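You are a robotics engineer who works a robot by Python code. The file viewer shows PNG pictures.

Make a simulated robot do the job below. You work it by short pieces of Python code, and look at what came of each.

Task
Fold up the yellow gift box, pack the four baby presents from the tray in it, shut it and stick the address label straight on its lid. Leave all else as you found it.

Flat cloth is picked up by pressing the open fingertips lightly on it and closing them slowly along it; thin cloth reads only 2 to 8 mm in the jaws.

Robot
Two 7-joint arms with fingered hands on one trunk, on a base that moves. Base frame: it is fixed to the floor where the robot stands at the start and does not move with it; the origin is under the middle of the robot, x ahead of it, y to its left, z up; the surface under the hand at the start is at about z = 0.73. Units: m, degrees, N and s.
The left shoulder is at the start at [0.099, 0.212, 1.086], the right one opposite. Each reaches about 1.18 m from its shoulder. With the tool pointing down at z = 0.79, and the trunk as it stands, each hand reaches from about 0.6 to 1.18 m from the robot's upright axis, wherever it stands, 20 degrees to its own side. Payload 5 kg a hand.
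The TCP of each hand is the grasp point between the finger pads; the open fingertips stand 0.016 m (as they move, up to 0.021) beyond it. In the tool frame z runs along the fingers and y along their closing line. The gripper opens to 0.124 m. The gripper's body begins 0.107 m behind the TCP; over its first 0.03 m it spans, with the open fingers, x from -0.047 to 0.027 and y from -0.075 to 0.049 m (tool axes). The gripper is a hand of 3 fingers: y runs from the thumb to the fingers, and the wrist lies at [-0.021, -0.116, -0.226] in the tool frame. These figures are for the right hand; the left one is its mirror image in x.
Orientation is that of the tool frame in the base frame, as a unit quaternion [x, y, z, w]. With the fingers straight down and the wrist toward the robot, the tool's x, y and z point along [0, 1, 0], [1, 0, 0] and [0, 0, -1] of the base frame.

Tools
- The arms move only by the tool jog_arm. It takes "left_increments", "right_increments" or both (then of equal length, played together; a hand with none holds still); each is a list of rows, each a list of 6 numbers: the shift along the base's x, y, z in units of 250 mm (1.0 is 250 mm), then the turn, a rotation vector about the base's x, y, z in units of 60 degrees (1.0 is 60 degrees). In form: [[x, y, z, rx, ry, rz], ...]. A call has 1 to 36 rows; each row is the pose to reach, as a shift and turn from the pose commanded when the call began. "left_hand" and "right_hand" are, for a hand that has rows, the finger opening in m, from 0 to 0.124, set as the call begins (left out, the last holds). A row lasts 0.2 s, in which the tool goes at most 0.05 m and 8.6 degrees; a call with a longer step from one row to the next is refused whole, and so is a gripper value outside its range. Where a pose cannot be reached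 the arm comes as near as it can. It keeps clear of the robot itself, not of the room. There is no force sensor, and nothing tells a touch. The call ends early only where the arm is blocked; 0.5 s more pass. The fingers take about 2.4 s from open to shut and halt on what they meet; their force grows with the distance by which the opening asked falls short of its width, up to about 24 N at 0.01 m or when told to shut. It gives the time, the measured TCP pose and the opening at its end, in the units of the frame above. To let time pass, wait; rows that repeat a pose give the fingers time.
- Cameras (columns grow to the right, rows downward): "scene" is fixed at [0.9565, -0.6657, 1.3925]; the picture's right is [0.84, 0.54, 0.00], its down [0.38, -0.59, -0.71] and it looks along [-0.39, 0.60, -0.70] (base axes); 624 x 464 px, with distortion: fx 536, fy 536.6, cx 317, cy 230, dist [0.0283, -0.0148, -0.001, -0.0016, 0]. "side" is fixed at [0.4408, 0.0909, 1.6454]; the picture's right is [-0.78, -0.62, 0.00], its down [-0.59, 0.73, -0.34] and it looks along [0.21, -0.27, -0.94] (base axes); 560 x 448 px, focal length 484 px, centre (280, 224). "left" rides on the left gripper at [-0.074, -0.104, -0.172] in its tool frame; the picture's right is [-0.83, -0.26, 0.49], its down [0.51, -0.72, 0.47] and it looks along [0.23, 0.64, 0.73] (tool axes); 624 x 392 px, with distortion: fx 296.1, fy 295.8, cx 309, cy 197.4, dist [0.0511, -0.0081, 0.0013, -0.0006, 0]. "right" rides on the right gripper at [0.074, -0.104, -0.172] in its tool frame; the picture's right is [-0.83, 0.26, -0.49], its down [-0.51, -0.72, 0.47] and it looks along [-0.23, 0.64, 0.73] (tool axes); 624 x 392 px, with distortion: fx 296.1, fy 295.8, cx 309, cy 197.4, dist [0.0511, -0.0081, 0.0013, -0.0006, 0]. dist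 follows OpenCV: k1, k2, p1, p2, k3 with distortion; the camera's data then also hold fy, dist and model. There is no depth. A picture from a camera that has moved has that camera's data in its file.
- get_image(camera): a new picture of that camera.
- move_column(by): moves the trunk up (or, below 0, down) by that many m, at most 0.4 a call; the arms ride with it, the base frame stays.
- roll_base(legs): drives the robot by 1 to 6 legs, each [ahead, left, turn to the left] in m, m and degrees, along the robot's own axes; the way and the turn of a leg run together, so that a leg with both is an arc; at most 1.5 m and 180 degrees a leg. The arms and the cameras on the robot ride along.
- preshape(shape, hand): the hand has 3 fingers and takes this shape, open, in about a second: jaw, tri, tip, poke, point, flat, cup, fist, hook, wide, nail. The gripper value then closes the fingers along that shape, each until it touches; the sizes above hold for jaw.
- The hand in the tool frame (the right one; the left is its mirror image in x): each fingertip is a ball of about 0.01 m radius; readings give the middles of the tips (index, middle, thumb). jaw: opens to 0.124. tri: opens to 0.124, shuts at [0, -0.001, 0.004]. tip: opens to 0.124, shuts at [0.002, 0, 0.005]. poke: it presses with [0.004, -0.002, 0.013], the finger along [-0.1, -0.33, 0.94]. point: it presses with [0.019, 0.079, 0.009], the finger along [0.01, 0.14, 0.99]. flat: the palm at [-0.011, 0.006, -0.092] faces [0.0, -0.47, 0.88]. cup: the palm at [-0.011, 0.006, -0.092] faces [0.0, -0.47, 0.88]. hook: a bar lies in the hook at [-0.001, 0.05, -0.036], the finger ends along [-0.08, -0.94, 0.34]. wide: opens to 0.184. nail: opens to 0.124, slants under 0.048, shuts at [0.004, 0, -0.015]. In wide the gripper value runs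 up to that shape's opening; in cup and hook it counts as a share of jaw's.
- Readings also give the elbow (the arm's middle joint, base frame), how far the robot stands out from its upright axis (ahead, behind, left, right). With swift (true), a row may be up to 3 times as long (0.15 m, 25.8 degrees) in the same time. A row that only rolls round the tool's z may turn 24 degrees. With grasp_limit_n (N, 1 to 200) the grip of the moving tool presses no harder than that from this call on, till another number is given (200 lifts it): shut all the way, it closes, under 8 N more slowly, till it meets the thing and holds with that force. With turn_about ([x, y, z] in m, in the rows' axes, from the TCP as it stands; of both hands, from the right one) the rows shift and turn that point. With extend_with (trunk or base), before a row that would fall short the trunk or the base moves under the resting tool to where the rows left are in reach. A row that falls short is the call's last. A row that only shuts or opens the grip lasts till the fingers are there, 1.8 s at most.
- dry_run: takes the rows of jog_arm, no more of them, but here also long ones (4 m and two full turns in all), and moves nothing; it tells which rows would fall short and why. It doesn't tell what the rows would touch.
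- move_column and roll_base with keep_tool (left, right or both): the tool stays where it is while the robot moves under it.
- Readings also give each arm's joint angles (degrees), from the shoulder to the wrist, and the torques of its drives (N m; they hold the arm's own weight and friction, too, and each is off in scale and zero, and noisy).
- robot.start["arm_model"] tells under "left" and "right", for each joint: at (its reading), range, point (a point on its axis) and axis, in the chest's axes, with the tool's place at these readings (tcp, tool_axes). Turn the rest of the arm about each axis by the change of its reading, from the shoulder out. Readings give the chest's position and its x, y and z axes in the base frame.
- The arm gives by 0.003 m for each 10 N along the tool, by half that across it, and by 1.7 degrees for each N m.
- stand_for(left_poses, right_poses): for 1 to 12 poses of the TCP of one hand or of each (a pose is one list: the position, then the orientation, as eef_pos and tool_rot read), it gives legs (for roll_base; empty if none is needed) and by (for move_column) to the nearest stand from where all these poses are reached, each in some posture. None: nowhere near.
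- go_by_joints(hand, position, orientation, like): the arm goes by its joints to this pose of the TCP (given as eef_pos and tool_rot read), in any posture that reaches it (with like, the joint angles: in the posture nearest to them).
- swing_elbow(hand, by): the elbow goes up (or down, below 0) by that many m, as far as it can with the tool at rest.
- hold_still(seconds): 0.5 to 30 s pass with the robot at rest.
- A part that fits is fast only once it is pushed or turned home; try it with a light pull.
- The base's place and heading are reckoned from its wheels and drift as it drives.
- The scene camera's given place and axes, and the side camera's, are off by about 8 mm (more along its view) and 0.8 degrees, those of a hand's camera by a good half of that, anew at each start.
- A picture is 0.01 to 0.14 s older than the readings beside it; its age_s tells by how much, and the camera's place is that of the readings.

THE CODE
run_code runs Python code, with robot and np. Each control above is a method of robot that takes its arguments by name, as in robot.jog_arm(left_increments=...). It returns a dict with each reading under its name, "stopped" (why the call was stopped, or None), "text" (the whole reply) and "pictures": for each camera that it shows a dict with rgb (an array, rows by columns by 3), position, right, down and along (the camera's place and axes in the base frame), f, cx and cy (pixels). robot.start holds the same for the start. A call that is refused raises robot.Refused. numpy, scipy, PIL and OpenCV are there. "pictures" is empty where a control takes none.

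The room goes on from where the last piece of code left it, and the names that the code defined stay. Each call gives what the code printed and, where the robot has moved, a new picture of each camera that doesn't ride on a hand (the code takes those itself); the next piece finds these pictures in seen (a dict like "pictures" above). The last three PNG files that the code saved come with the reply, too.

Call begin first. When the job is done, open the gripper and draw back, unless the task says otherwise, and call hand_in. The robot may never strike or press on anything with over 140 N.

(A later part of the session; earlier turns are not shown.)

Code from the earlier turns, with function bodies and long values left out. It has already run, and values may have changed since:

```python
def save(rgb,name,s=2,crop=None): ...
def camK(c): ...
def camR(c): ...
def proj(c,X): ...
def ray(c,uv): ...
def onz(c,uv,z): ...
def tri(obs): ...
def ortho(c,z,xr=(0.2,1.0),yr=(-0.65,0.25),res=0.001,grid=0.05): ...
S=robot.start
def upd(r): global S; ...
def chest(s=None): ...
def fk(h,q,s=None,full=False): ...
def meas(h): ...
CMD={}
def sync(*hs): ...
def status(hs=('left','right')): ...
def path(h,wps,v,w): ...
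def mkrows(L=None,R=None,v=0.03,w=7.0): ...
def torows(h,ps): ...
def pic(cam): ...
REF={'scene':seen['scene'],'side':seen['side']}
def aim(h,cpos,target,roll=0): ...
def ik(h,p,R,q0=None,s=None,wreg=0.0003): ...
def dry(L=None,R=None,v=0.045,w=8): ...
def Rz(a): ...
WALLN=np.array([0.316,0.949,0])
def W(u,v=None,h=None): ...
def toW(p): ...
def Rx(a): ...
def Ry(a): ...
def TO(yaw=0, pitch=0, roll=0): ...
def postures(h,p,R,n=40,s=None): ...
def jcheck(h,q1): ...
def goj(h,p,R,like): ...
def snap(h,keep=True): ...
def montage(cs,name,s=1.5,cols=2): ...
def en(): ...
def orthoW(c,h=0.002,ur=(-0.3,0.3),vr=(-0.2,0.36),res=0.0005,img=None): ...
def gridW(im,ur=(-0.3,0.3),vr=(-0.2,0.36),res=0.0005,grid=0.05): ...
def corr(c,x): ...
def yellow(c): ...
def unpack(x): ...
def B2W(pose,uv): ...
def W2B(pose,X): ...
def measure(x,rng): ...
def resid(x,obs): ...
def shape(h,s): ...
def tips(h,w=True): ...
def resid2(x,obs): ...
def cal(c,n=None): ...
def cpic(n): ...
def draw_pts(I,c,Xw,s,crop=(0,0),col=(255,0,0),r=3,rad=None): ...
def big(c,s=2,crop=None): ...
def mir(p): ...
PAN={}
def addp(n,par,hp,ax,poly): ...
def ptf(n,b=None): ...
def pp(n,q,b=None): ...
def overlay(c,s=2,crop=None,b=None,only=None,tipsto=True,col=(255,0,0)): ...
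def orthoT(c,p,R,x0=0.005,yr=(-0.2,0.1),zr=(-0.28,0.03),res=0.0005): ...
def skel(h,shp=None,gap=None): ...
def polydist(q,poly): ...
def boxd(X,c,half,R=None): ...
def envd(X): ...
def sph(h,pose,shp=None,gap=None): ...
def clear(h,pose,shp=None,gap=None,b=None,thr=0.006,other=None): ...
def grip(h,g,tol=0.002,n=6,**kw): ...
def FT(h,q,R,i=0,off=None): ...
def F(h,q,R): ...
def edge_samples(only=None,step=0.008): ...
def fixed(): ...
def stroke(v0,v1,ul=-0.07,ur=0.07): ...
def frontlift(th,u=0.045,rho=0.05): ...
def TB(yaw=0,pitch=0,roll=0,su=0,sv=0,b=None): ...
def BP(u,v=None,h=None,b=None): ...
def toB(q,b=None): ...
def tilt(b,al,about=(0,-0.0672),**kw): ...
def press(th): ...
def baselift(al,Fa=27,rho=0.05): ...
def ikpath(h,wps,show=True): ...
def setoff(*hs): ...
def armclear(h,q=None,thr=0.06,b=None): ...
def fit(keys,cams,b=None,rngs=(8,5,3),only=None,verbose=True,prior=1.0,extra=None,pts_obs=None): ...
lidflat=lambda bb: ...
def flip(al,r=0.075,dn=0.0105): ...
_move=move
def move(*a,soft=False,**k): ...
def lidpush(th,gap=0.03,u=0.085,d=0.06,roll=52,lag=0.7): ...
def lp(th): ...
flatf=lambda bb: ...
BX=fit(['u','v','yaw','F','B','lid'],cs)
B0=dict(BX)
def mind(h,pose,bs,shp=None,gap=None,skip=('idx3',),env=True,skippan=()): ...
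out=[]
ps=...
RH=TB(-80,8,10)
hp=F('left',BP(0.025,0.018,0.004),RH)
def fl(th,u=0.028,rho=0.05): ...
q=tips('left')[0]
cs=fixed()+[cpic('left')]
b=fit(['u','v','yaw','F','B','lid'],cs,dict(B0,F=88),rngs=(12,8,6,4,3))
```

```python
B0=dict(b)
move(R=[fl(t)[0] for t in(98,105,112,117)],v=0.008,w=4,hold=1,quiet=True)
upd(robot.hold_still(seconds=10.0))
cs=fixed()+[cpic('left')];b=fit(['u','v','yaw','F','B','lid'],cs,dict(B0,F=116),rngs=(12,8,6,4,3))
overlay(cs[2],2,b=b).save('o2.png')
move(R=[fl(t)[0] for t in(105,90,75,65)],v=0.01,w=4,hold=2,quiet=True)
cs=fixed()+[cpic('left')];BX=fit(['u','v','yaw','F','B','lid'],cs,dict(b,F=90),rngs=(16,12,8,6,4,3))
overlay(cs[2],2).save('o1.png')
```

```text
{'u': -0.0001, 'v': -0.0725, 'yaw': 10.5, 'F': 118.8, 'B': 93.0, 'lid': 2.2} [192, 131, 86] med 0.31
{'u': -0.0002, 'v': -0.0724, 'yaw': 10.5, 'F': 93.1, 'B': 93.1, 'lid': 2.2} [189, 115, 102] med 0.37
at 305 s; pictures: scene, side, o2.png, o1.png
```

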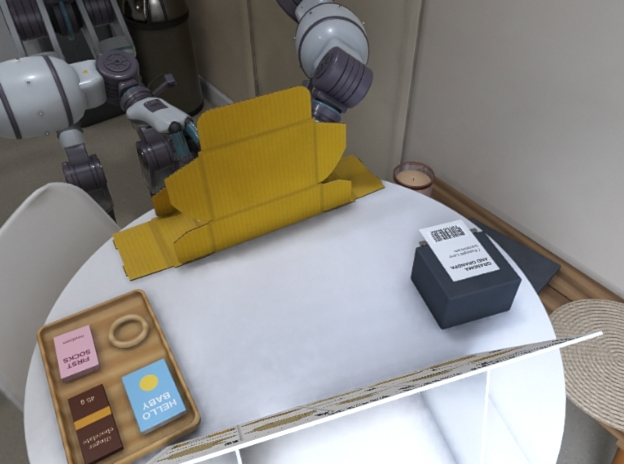

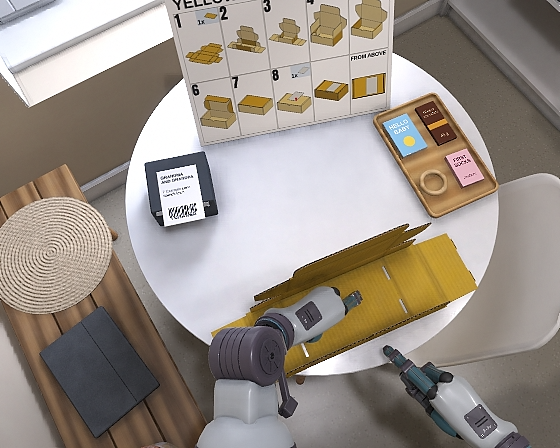

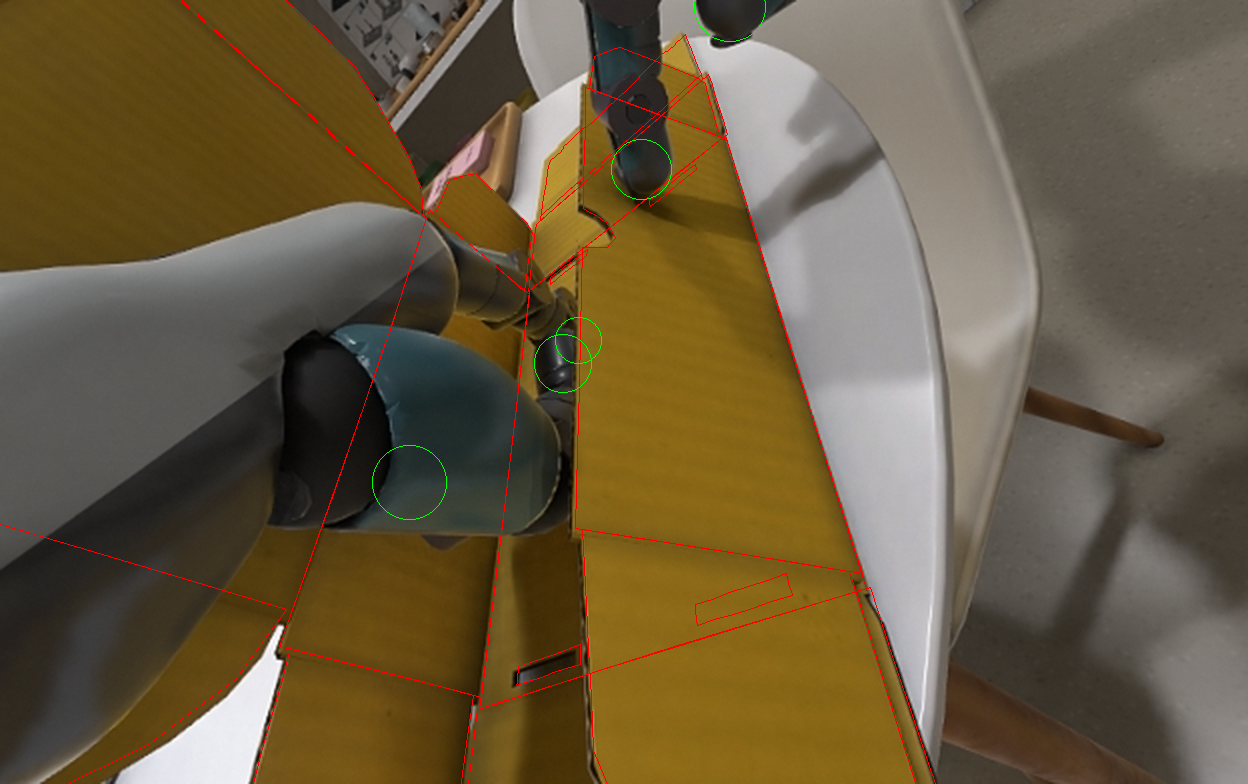

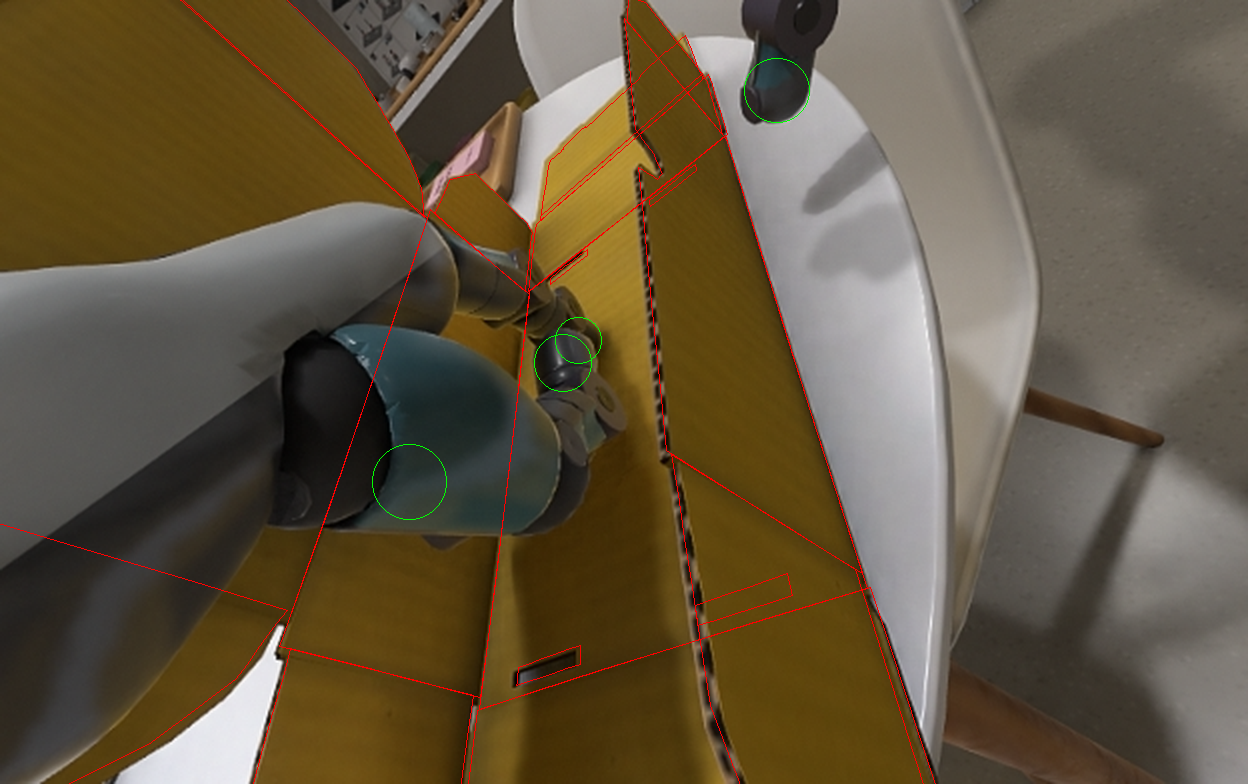

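```python
B0=dict(BX)
def ear(h,which,ph,rho=0.045,ht=0.028,base=None):
    sg=1 if h=='right' else -1; n='e'+which+('R' if sg>0 else 'L'); bb=dict(base or B0,**{n:ph})
    q=pp(n,[sg*(0.1055+rho),(0.0672+ht)*(1 if which=='B' else -1),-0.0115],bb)
    if which=='F': yw=np.interp(ph,[0,110],[30,65]);pt=15
    else: yw=np.interp(ph,[0,45,110],[85,78,60]);pt=18
    return F(h,q,TB(sg*yw,pt,b=B0)),bb
for which in 'FB':
    base=dict(B0,eFR=85) if which=='B' else B0
    for ph in(-15,0,20,45,70,90,108):
        ps,bb=ear('right',which,ph,base=base);bb['e'+which+'R']=max(ph,0);print(which,ph,clear('right',ps,b=bb,thr=0.01,other=(meas('left'),)))
ikpath('right',[ear('right','F',0)[0],ear('right','F',108)[0],ear('right','B',-15)[0],ear('right','B',108)[0]]);
```

```text
F -15 {}
F 0 {'eFR': ('idx3', -1.2)}
F 20 {'eFR': ('idx3', -1.4)}
F 45 {'eFR': ('idx3', -1.6)}
F 70 {'eFR': ('idx3', -1.6)}
F 90 {'eFR': ('idx3', -1.5)}
F 108 {'eFR': ('idx3', -1.4)}
B -15 {}
B 0 {'eBR': ('idx3', 0.3)}
B 20 {'eBR': ('idx3', -0.3)}
B 45 {'eBR': ('idx3', -0.9)}
B 70 {'eBR': ('idx3', -1.3)}
B 90 {'eBR': ('idx3', -1.5)}
B 108 {'eBR': ('idx3', -1.6), 'eFR': ('idx2', 5.0)}
   [ 87.  53. -99. 125.   2. -49.  76.] 0.0 0.0 [ 0.77 -0.31  0.33] {}
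   [  97.   47. -101.  102.   79.  -17.  -11.] 0.1 0.0 [ 0.73 -0.26  0.37] {}
   [ 86.  33. -71.  64. 121. -55. -79.] 0.0 0.0 [ 0.63 -0.24  0.29] {}
   [ 68.  42. -61.  98.  73. -34. -22.] 0.0 0.0 [ 0.71 -0.33  0.23] {'chair': 0.06}
at 305 s; pictures: none, as the robot has not moved
```

```python
move(R=[F('right',BP(0.14,-0.11,0.05),TB(28,15)),ear('right','F',-15)[0]],v=0.02,quiet=True)
move(R=[ear('right','F',t)[0] for t in(0,15,30,45,60,75,90,100,108)],v=0.008,w=4,hold=1)
upd(robot.hold_still(seconds=6.0))
cs=fixed()+[cpic('right')];b=fit(['u','v','yaw','F','B','eFR'],cs,dict(B0,eFR=108),rngs=(8,6,4,3))
overlay(cs[2],2,b=b).save('o1.png')
move(R=[ear('right','F',t)[0] for t in(90,70,50)],v=0.012,w=5,hold=1,quiet=True)
cs=fixed()+[cpic('right')];BX=fit(['u','v','yaw','F','B','eFR'],cs,dict(b,eFR=82),rngs=(8,6,4,3))
overlay(cs[1],4,(290,190,500,380)).save('o2.png');overlay(cpic('left'),2).save('o3.png')
```

```text
right p [ 0.3352 -0.2509  0.7363] err mm [ 1.  -1.6 -0.9] rot err [-0.4  0.2 -0.3] gap 0.0 point q [116.1, 40.7, -127.2, 101.4, 33.1, -1.8, 47.2] elb [-0.0788, -0.5534, 1.1977]
{'u': -0.0011, 'v': -0.0727, 'yaw': 10.5, 'F': 89.1, 'B': 93.0, 'eFR': 108.0} [185, 108, 114] med 0.33
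{'u': -0.0001, 'v': -0.0725, 'yaw': 10.4, 'F': 86.2, 'B': 93.0, 'eFR': 82.0} [189, 116, 89] med 0.35
at 320 s; pictures: scene, side, o1.png, o2.png, o3.png
```

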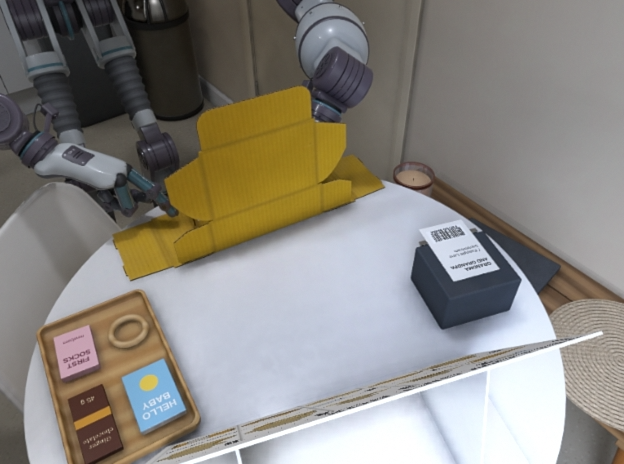

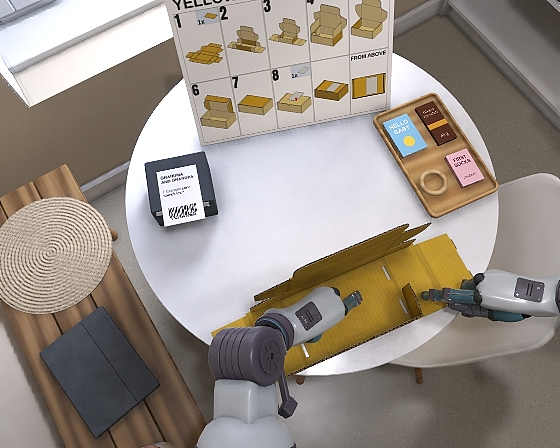

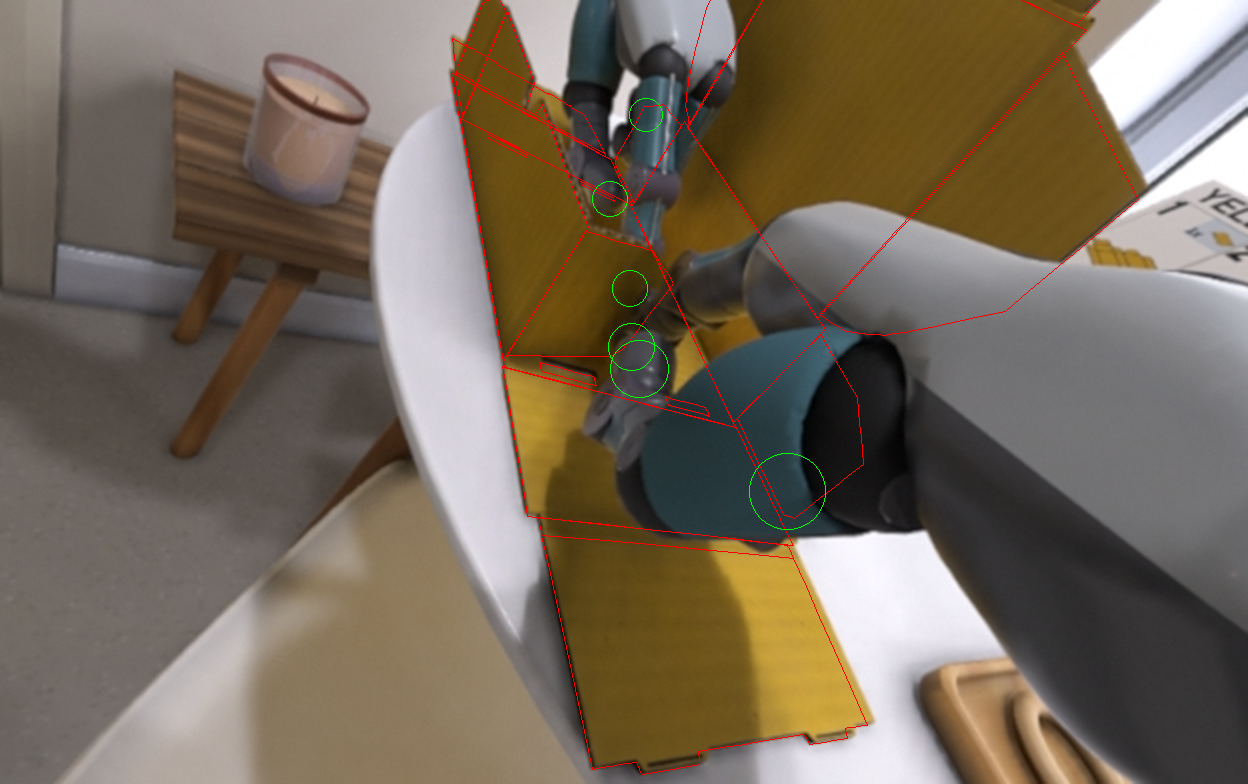

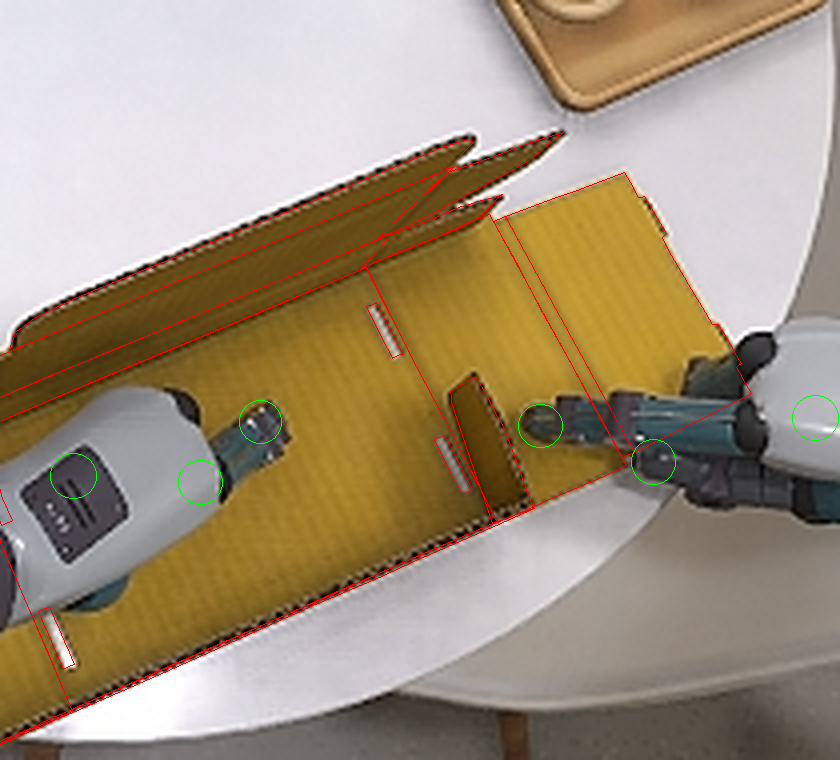

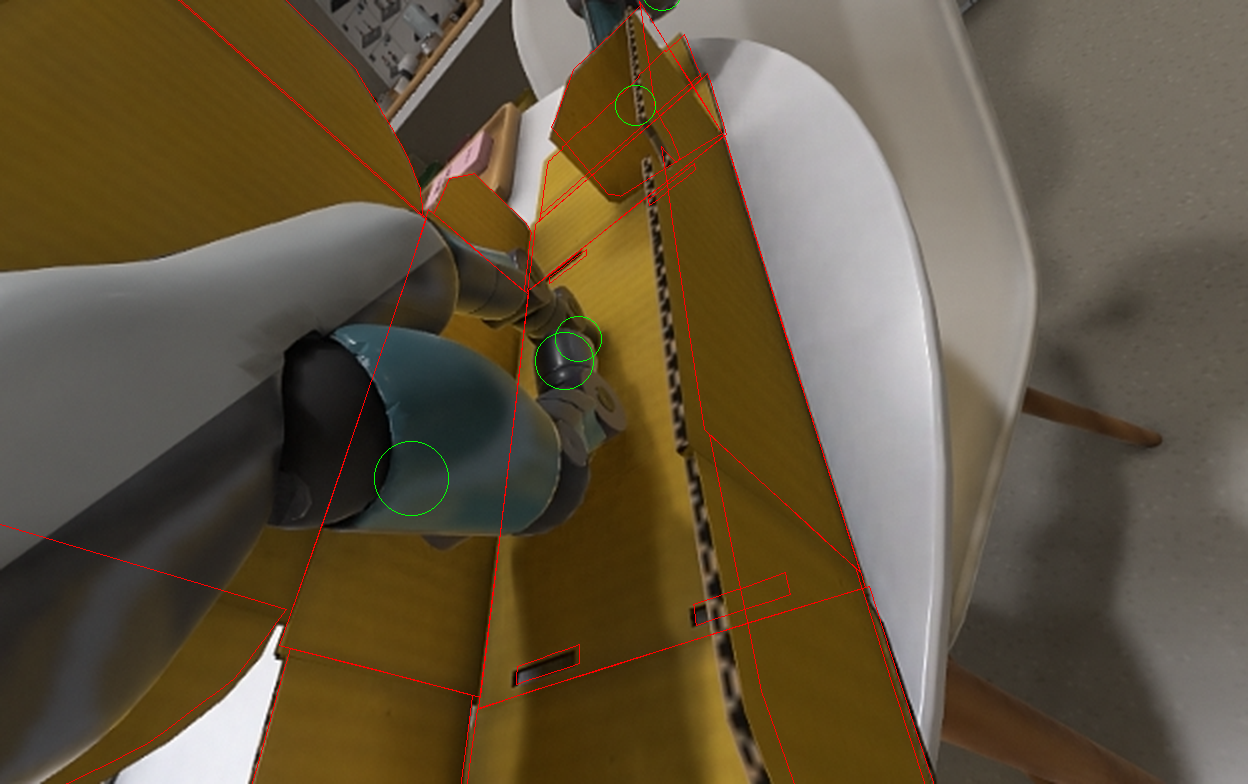

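```python
BX['F']=90.5;B0=dict(BX)
def pathclear(h,wps,b=None,thr=0.006,shp=None,gap=None,skip=()):
    ps=mkrows(**{'L' if h=='left' else 'R':wps},v=0.01,w=4)[h];worst={}
    o='left' if h=='right' else 'right'
    for i,p_ in enumerate(ps):
        for k,v in clear(h,p_,shp,gap,b,thr,other=(meas(o),)).items():
            if k not in skip and (k not in worst or v[-1]<worst[k][-2]): worst[k]=(*v,round(i/len(ps),2))
    return worst
wp=[F('right',BP(0.195,0.0,0.05),TB(65,18)),F('right',BP(0.195,0.095,0.05),TB(85,18)),ear('right','B',-15)[0]]
print(pathclear('right',wp,thr=0.012))
move(R=wp,v=0.02,quiet=True)
move(R=[ear('right','B',t)[0] for t in(0,15,30,45,60,75,90,100,108)],v=0.008,w=4,hold=1);print(armclear('right'))
upd(robot.hold_still(seconds=6.0))
overlay(cpic('side'),4,(290,190,500,380),dict(B0,eBR=108)).save('o1.png')
move(R=[ear('right','B',t)[0] for t in(90,70,50)],v=0.012,w=5,hold=1,quiet=True)
cs=fixed();BX=fit(['u','v','yaw','B','lid','eBR'],cs,dict(B0,eBR=82),rngs=(8,6,4,3))
overlay(cs[1],4,(290,190,500,380)).save('o2.png');overlay(cpic('left'),2).save('o3.png')
```

```text
{'eBR': ('idx3', 11.5, 0.96)}
right p [ 0.3657 -0.2637  0.7334] err mm [ 0.2 -0.5  0.1] rot err [-0.2  0.3  0.2] gap 0.0 point q [111.9, 40.8, -122.4, 97.4, 3.8, -1.4, 76.4] elb [-0.0868, -0.5521, 1.1735]
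{}
{'u': -0.0007, 'v': -0.0746, 'yaw': 9.5, 'B': 90.0, 'lid': -1.3, 'eBR': 83.7} [165, 138] med 0.24
at 335 s; pictures: scene, side, o1.png, o2.png, o3.png
```

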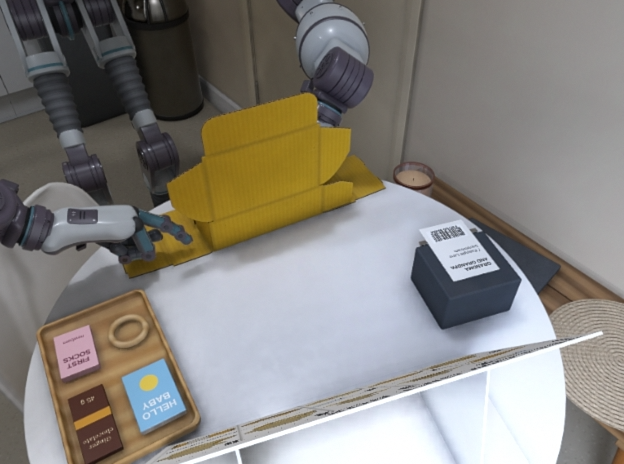

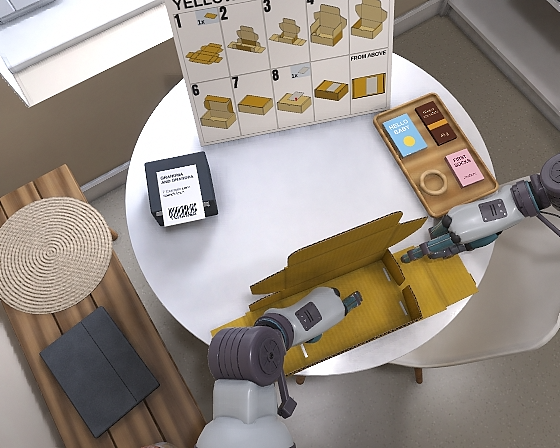

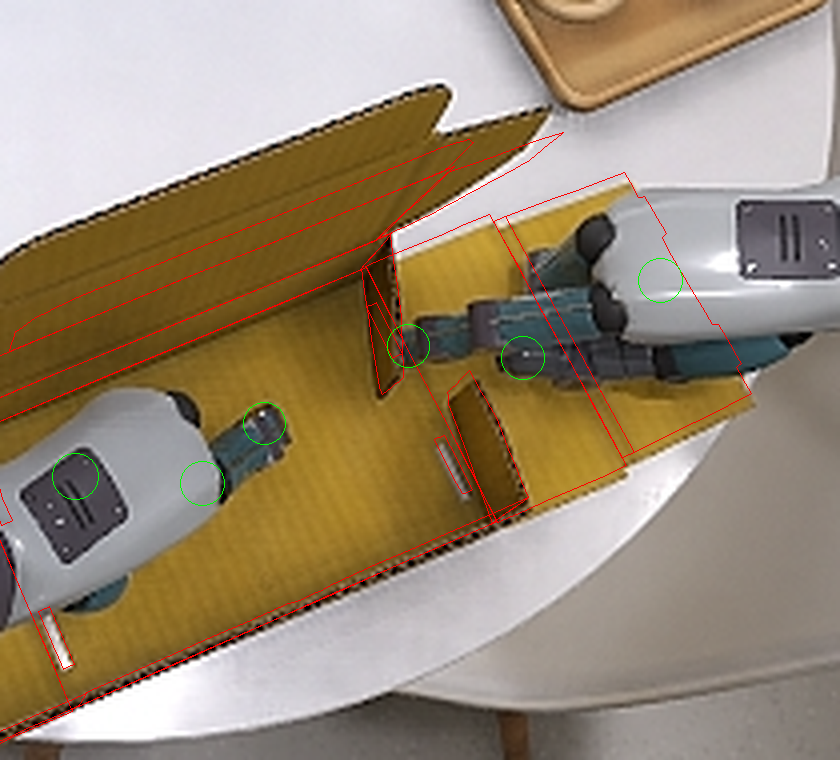

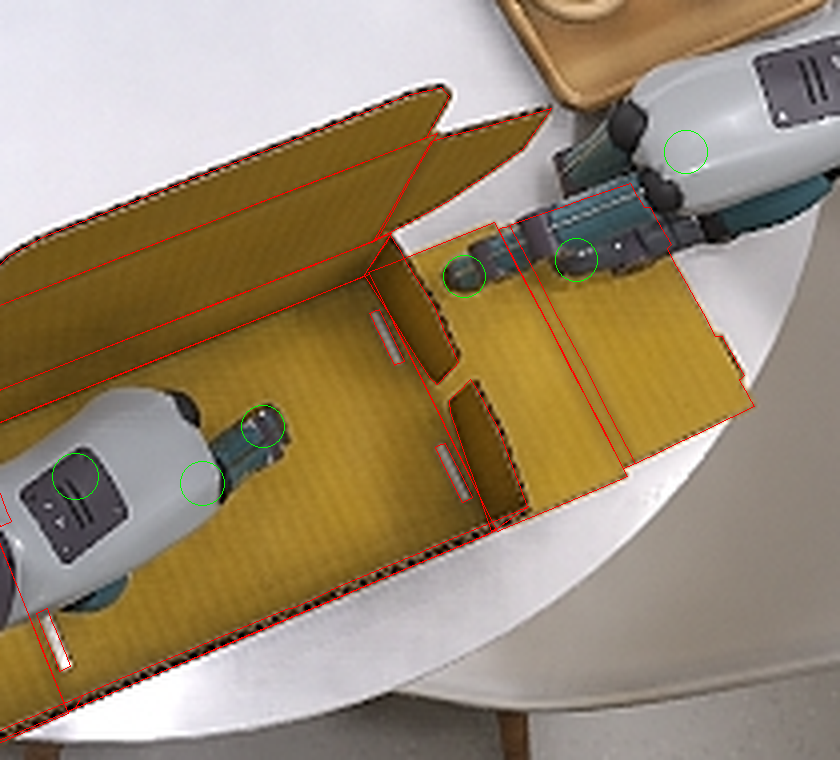

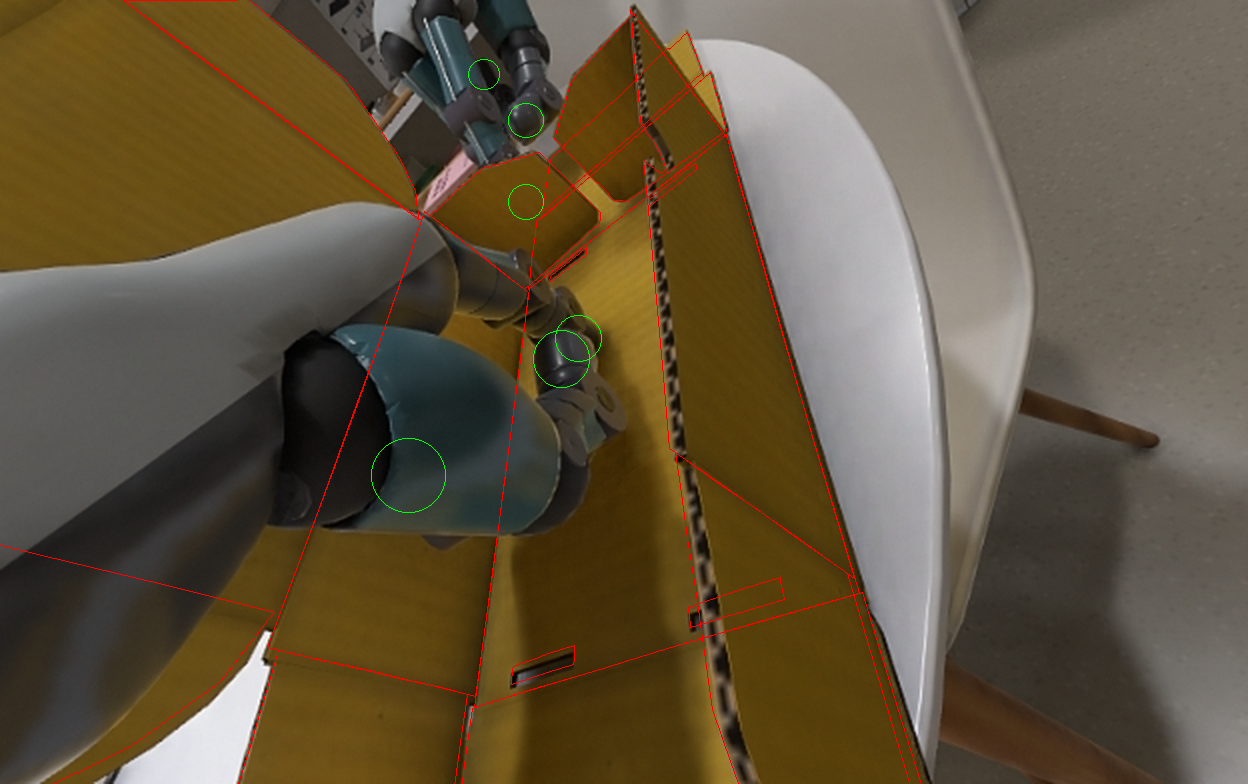

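```python
B0=dict(BX)
def ear(h,which,ph,rho=0.045,ht=0.028,base=None):
    sg=1 if h=='right' else -1; n='e'+which+('R' if sg>0 else 'L'); bb=dict(base or B0,**{n:ph})
    q=pp(n,[sg*(0.1055+rho),(0.0672+ht)*(1 if which=='B' else -1),-0.0115],bb)
    if which=='F': yw=np.interp(ph,[0,110],[30,60]);pt=12
    else: yw=np.interp(ph,[0,45,110],[74,70,60]);pt=10
    return F(h,q,TB(sg*yw,pt,b=B0)),bb
hr=(W(BP(-0.01,0.005,0.013)),TB(72,5))
print(clear('right',hr,'jaw',0,thr=0.02))
for which in 'FB':
    base=dict(B0,eFL=85) if which=='B' else B0
    for ph in(-15,0,20,45,70,90,108):
        ps,bb=ear('left',which,ph,base=base);bb['e'+which+'L']=max(ph,0);print(which,ph,clear('left',ps,b=bb,thr=0.01,other=(hr,'jaw',0)))
ikpath('left',[ear('left','F',0)[0],ear('left','F',108)[0],ear('left','B',-15)[0],ear('left','B',108)[0]]);
q=tips('left')[0]
move(R=[F('right',BP(0.2,0.02,0.07),TB(70,15)),F('right',BP(0.19,-0.02,0.15),TB(65,10))],L=[F('left',q+[0,0,0.03],CMD['left'][1]),F('left',BP(0.0,0.0,0.12),TB(-70,5))],v=0.02,quiet=True)
move(L=[F('left',BP(-0.15,-0.10,0.13),TB(-35,8))],quiet=True);print(armclear('left'))
shape('right','jaw');upd(robot.hold_still(seconds=1.0));grip('right',0)
```

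```text
{'table': ('thb3', -2.9), 'base': ('thb3', -5.6)}
F -15 {'eFL': ('idx3', 9.9)}
F 0 {'eFL': ('idx3', -1.4)}
F 20 {'eFL': ('idx3', -1.5)}
F 45 {'eFL': ('idx3', -1.4)}
F 70 {'eFL': ('idx3', -1.2)}
F 90 {'eFL': ('idx3', -1.0)}
F 108 {'eFL': ('idx3', -0.6)}
B -15 {'eBL': ('thb3', 6.7)}
B 0 {'eBL': ('idx2', -1.0)}
B 20 {'eBL': ('idx3', 0.5)}
B 45 {'eBL': ('idx3', -0.2)}
B 70 {'eBL': ('idx3', -0.8)}
B 90 {'eBL': ('idx3', -1.2)}
B 108 {'eBL': ('idx3', -1.4)}
   [ 17.  51.  -2. 116.  61. -47. -15.] 0.0 0.0 [-0.3  -0.82  0.2 ] {'wall': 0.057}
   [ 42.  42. -11.  94.  83. -68. -55.] 0.0 0.0 [-0.28 -0.67  0.16] {}
   [ 69.  34. -20.  57.  85. -85. -80.] 0.0 0.0 [-0.25 -0.49  0.22] {}
   [ 49.  38. -12.  87.  79. -73. -56.] 0.0 0.0 [-0.26 -0.62  0.16] {}
STOPPED: stopped in row 7 (left hand): the arm was blocked; the commanded pose is now the measured one
time: 339.7
left joints allow a turn about the tool's z of: [190.0, -100.0]
stopped in row 7 (left hand): the arm was blocked; the commanded pose is now the measured one
left p [0.4153 0.1478 0.8467] err mm [ 2.2 -3.8 -1.9] rot err [-0.4 -0.2 -1.2] gap 0.119 point q [23.6, 73.6, -9.8, 122.0, 73.7, -42.1, -7.2] elb [0.1216, 0.653, 1.0918]
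Traceback (most recent call last):
  File "code62", line 18, in <module>
    move(L=[F('left',BP(-0.15,-0.10,0.13),TB(-35,8))],quiet=True);print(armclear('left'))
    ~~~~^^^^^^^^^^^^^^^^^^^^^^^^^^^^^^^^^^^^^^^^^^^^^^^^^^^^^^^^^
  File "code52", line 5, in move
    if not ok and not soft: raise RuntimeError('move fell short or was stopped')
                            ^^^^^^^^^^^^^^^^^^^^^^^^^^^^^^^^^^^^^^^^^^^^^^^^^^^^
RuntimeError: move fell short or was stopped
at 340 s; pictures: scene, side
```

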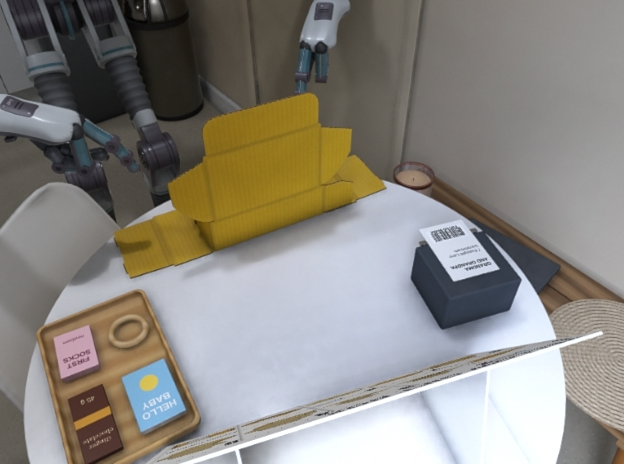

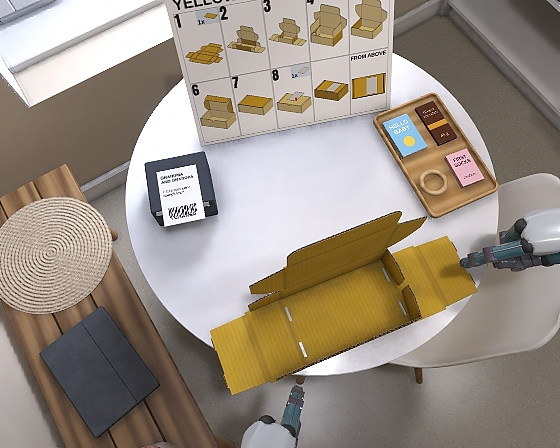

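```python
move(L=[F('left',BP(-0.07,-0.05,0.13),TB(-35,8))],v=0.015);print(en())
upd(robot.swing_elbow(hand='left',by=-0.15));print(en(),toW(S['left_elbow']))
cd=cal(REF['side'],'side')
for uv in[(440,20),(500,40),(550,70)]: print(toW(onz(cd,uv,0.0)))
def emax(ps,shift=np.zeros(3),h='left'):
    pts=fk(h,S[h+'_joint angles'],full=True)[2];sh=pts[1]+shift;L1=np.linalg.norm(pts[3]-pts[1]);L2=np.linalg.norm(pts[5]-pts[3])
    wr=ps[0]+ps[1].apply([0.021 if h=='left' else -0.021,-0.116,-0.226]);d=np.linalg.norm(wr-sh);a=(wr-sh)/d
    x=(d*d+L1*L1-L2*L2)/(2*d);r=np.sqrt(max(L1*L1-x*x,0))
    return round(float((sh+a*x)@WALLN+r*np.sqrt(1-(a@WALLN)**2)),3),round(float(d),3),round(float(L1+L2),3)
tests=[F('left',BP(-0.15,-0.10,0.13),TB(-35,8)),ear('left','F',0)[0],ear('left','B',-15)[0],F('left',BP(-0.16,-0.04,-0.02),TB(-10,55)),F('left',BP(-0.1,0,0.12),TB(-60,20)),(W(BP(-0.1,0,0.04)),TB(-90,0)),(W(-0.265,0.16,0.085),TO(0,70))]
for s_ in(0,0.06,0.1,0.14): print(s_,[emax(t,-WALLN*s_)[:2] for t in tests])
print(emax(tests[0]))
```

```text
left p [0.4199 0.0547 0.8493] err mm [ 1.1 -2.8  0.7] rot err [ 0.2 -0.2  0.2] gap 0.119 point q [40.9, 59.3, -20.9, 121.7, 60.2, -56.0, 1.5] elb [0.1593, 0.5731, 0.9935]
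0.594
0.458 [-0.2187 -0.706   0.111 ]
[[ 0.8479  1.1586 -0.73  ]]
[[ 1.0596  1.0009 -0.73  ]]
[[ 1.2026  0.8111 -0.73  ]]
0 [(0.671, 0.505), (0.656, 0.551), (0.494, 0.841), (0.589, 0.674), (0.611, 0.676), (0.508, 0.736), (0.439, 0.852)]
0.06 [(0.619, 0.53), (0.607, 0.573), (0.444, 0.857), (0.547, 0.689), (0.564, 0.695), (0.474, 0.742), (0.397, 0.862)]
0.1 [(0.582, 0.55), (0.572, 0.591), (0.406, 0.87), (0.516, 0.702), (0.531, 0.71), (0.448, 0.748), (0.365, 0.871)]
0.14 [(0.544, 0.571), (0.536, 0.611), (0.364, 0.884), (0.484, 0.716), (0.496, 0.728), (0.42, 0.757), (0.329, 0.881)]
(0.671, 0.505, 0.923)
at 343 s; pictures: scene, side
```

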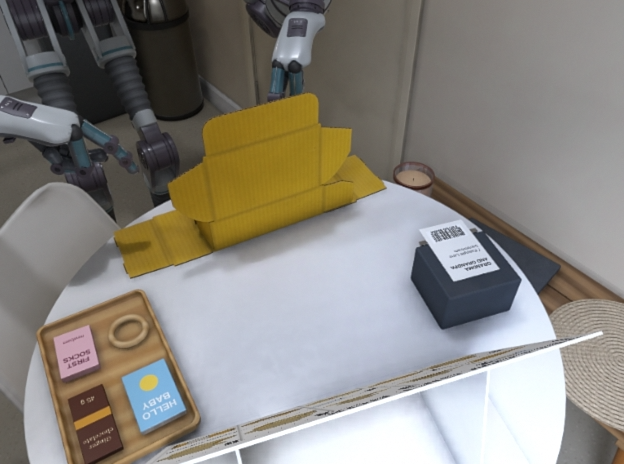

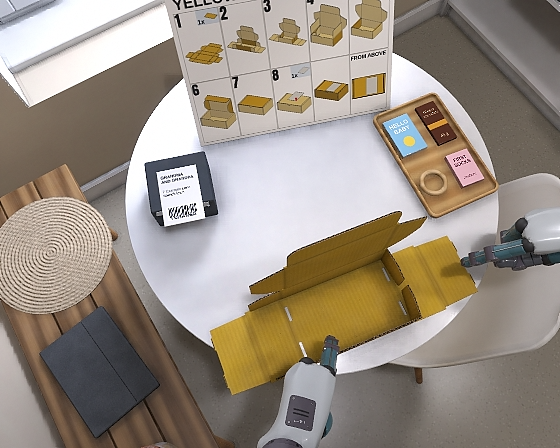

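```python
def move(L=None,R=None,soft=False,**k):
    if L is not None:
        ps=mkrows(L=L)['left'];e=max(emax(p_)[0] for p_ in ps[::2]+ps[-1:])
        if e>0.625: raise RuntimeError('left elbow could reach the wall: %.3f'%e)
    ok=_move(L=L,R=R,**k)
    if not ok and not soft: raise RuntimeError('move fell short or was stopped')
    return ok
BX=fit(['u','v','yaw','B','lid'],fixed())
b1=[fit(['u','v','yaw'],[cpic(h)]) for h in('right',)]
r=upd(robot.roll_base(legs=[[0.013,-0.09,0]]));sync();print(r['stopped'],S['robot x, y, heading'])
move(R=[F('right',BP(0.19,-0.02,0.15),TB(65,10))],L=[F('left',BP(-0.13,-0.06,0.15),TB(-55,0))])
cs=[cpic('left'),cpic('right')]
b2=[fit(['u','v','yaw'],[c]) for c in cs]
overlay(cs[0],2).save('o1.png');overlay(cs[1],2).save('o2.png');overlay(cpic('side'),3,(170,170,560,448)).save('o3.png')
```

```text
{'u': -0.0019, 'v': -0.0742, 'yaw': 9.5, 'B': 89.9, 'lid': -1.2} [187, 175] med 0.24
{'u': -0.0044, 'v': -0.0733, 'yaw': 9.5} [181] med 0.26
None [-0.2901, 0.0116, -26.3]
left p [0.4683 0.1151 0.8804] err mm [ 1.  -2.5  0.9] rot err [-0.2  0.1  0.1] gap 0.119 point q [41.5, 46.8, 5.6, 103.7, 77.7, -91.0, -43.2] elb [0.1243, 0.433, 0.9255]
right p [ 0.2855 -0.3251  0.867 ] err mm [-3.1 -2.3  0.2] rot err [-0.3 -0.1 -0.1] gap 0.1189 point q [142.1, 34.9, -144.6, 113.3, -3.5, -2.8, 101.4] elb [-0.0946, -0.6088, 1.3727]
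{'u': -0.0041, 'v': -0.0709, 'yaw': 9.5} [143] med 0.13
{'u': -0.0013, 'v': -0.073, 'yaw': 9.5} [178] med 0.14
at 347 s; pictures: scene, side, o1.png, o2.png, o3.png
```

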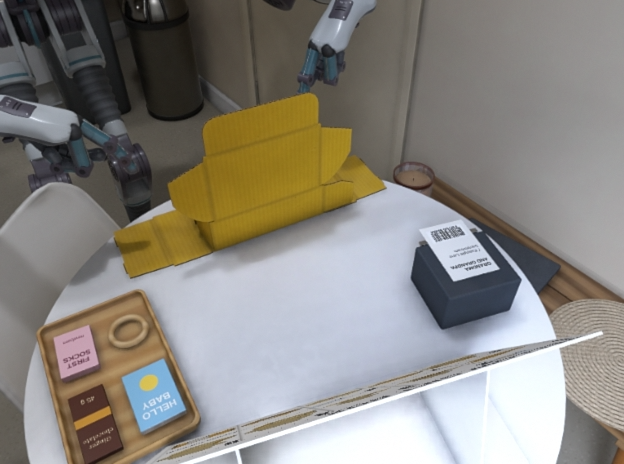

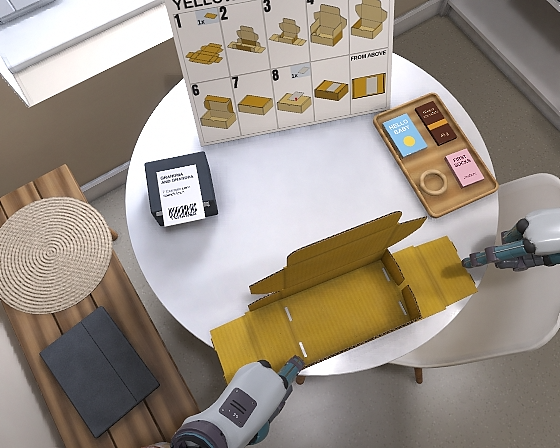

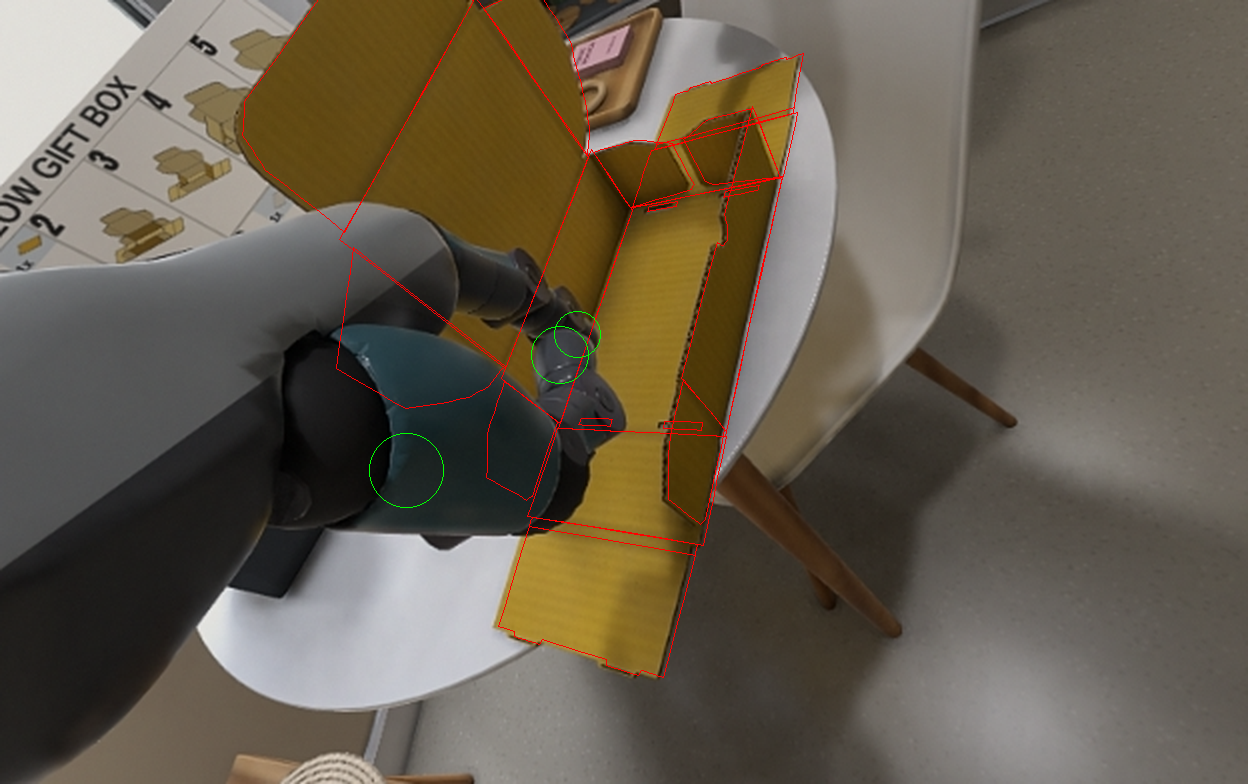

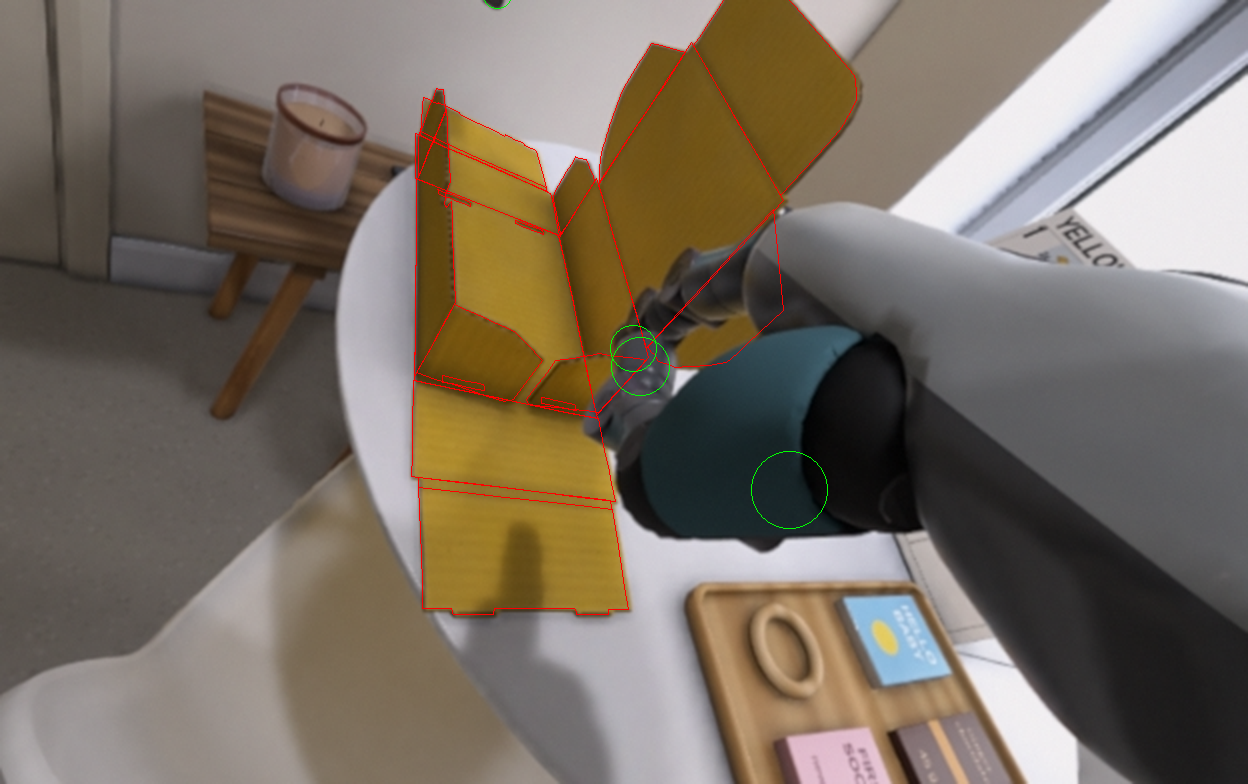

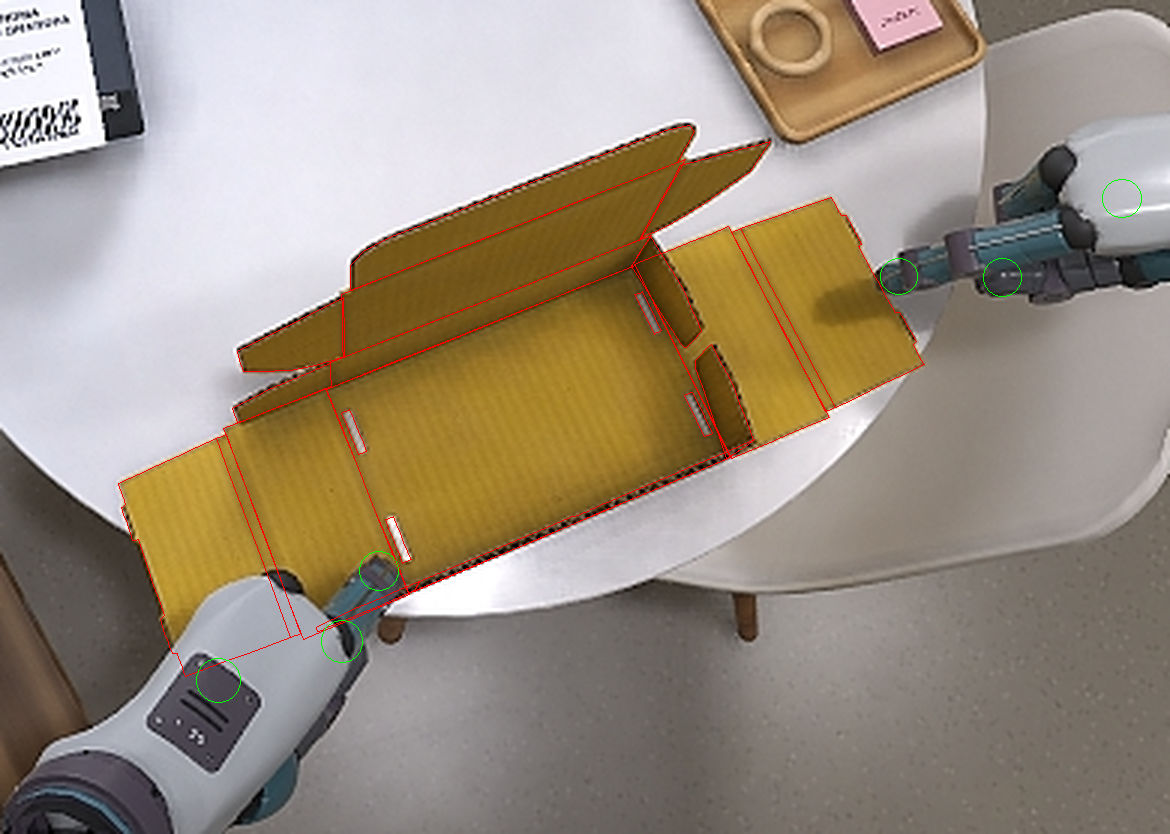

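```python
BX['u']-=0.0005;BX['v']+=0.001;B0=dict(BX)
shape('right','jaw');upd(robot.hold_still(seconds=1.0));grip('right',0)
RHr=TB(68,8)
wp=[(W(BP(0.12,-0.01,0.13)),RHr),(W(BP(-0.005,0.0,0.11)),RHr),(W(BP(-0.01,0.0,0.03)),RHr)]
print(pathclear('right',wp,thr=0.015))
move(L=[F('left',BP(-0.15,-0.11,0.10),TB(-30,12))],quiet=True)
move(R=wp,quiet=True,v=0.025)
for hh in(0.02,0.016,0.013):
    move(R=[(W(BP(-0.01,0.0,hh)),RHr)],v=0.005,hold=1,quiet=True);print(hh,toW(meas('right')[0])[2],tips('right')[:,2])
move(L=[ear('left','F',-15)[0]],v=0.02,quiet=True)
move(L=[ear('left','F',t)[0] for t in(0,15,30,45,60,75,90,100,108)],v=0.008,w=4,hold=1);print(armclear('left'))
upd(robot.hold_still(seconds=6.0))
overlay(cpic('right'),2,b=dict(B0,eFL=108)).save('o1.png')
move(L=[ear('left','F',t)[0] for t in(90,70,50)],v=0.012,w=5,hold=1,quiet=True)
cs=fixed();BX=fit(['u','v','yaw','B','lid'],cs,dict(B0,eFL=82),rngs=(8,6,4,3))
overlay(cs[1],4,(190,220,400,420)).save('o2.png');overlay(cpic('right'),2).save('o3.png')
```

```text
jaw 0.1139 [[0.009, 0.0718, 0.0042], [-0.015, 0.0671, 0.0047], [0.0022, -0.064, 0.0052]] None
right gap 0.0 [[0.0089, 0.0062, 0.0049], [-0.0164, 0.0031, 0.0041], [0.0, -0.0086, 0.0035]]
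{'table': ('thb3', 13.5, 0.97), 'base': ('thb3', 10.8, 0.97)}
0.02 0.021199999999999997 [0.0173 0.0176 0.0186]
0.016 0.01970000000000005 [0.0158 0.0161 0.0171]
0.013 0.019500000000000073 [0.0156 0.0159 0.0169]
left p [0.4966 0.0696 0.7438] err mm [ 0.5 -2.   1.4] rot err [-0.2 -0.  -0. ] gap 0.0 point q [40.2, 36.8, 3.8, 88.0, 80.1, -81.4, -64.2] elb [0.0978, 0.3748, 0.8694]
{}
{'u': -0.0022, 'v': -0.0743, 'yaw': 9.3, 'B': 89.7, 'lid': -1.1} [187, 148] med 0.24
at 376 s; pictures: scene, side, o1.png, o2.png, o3.png
```

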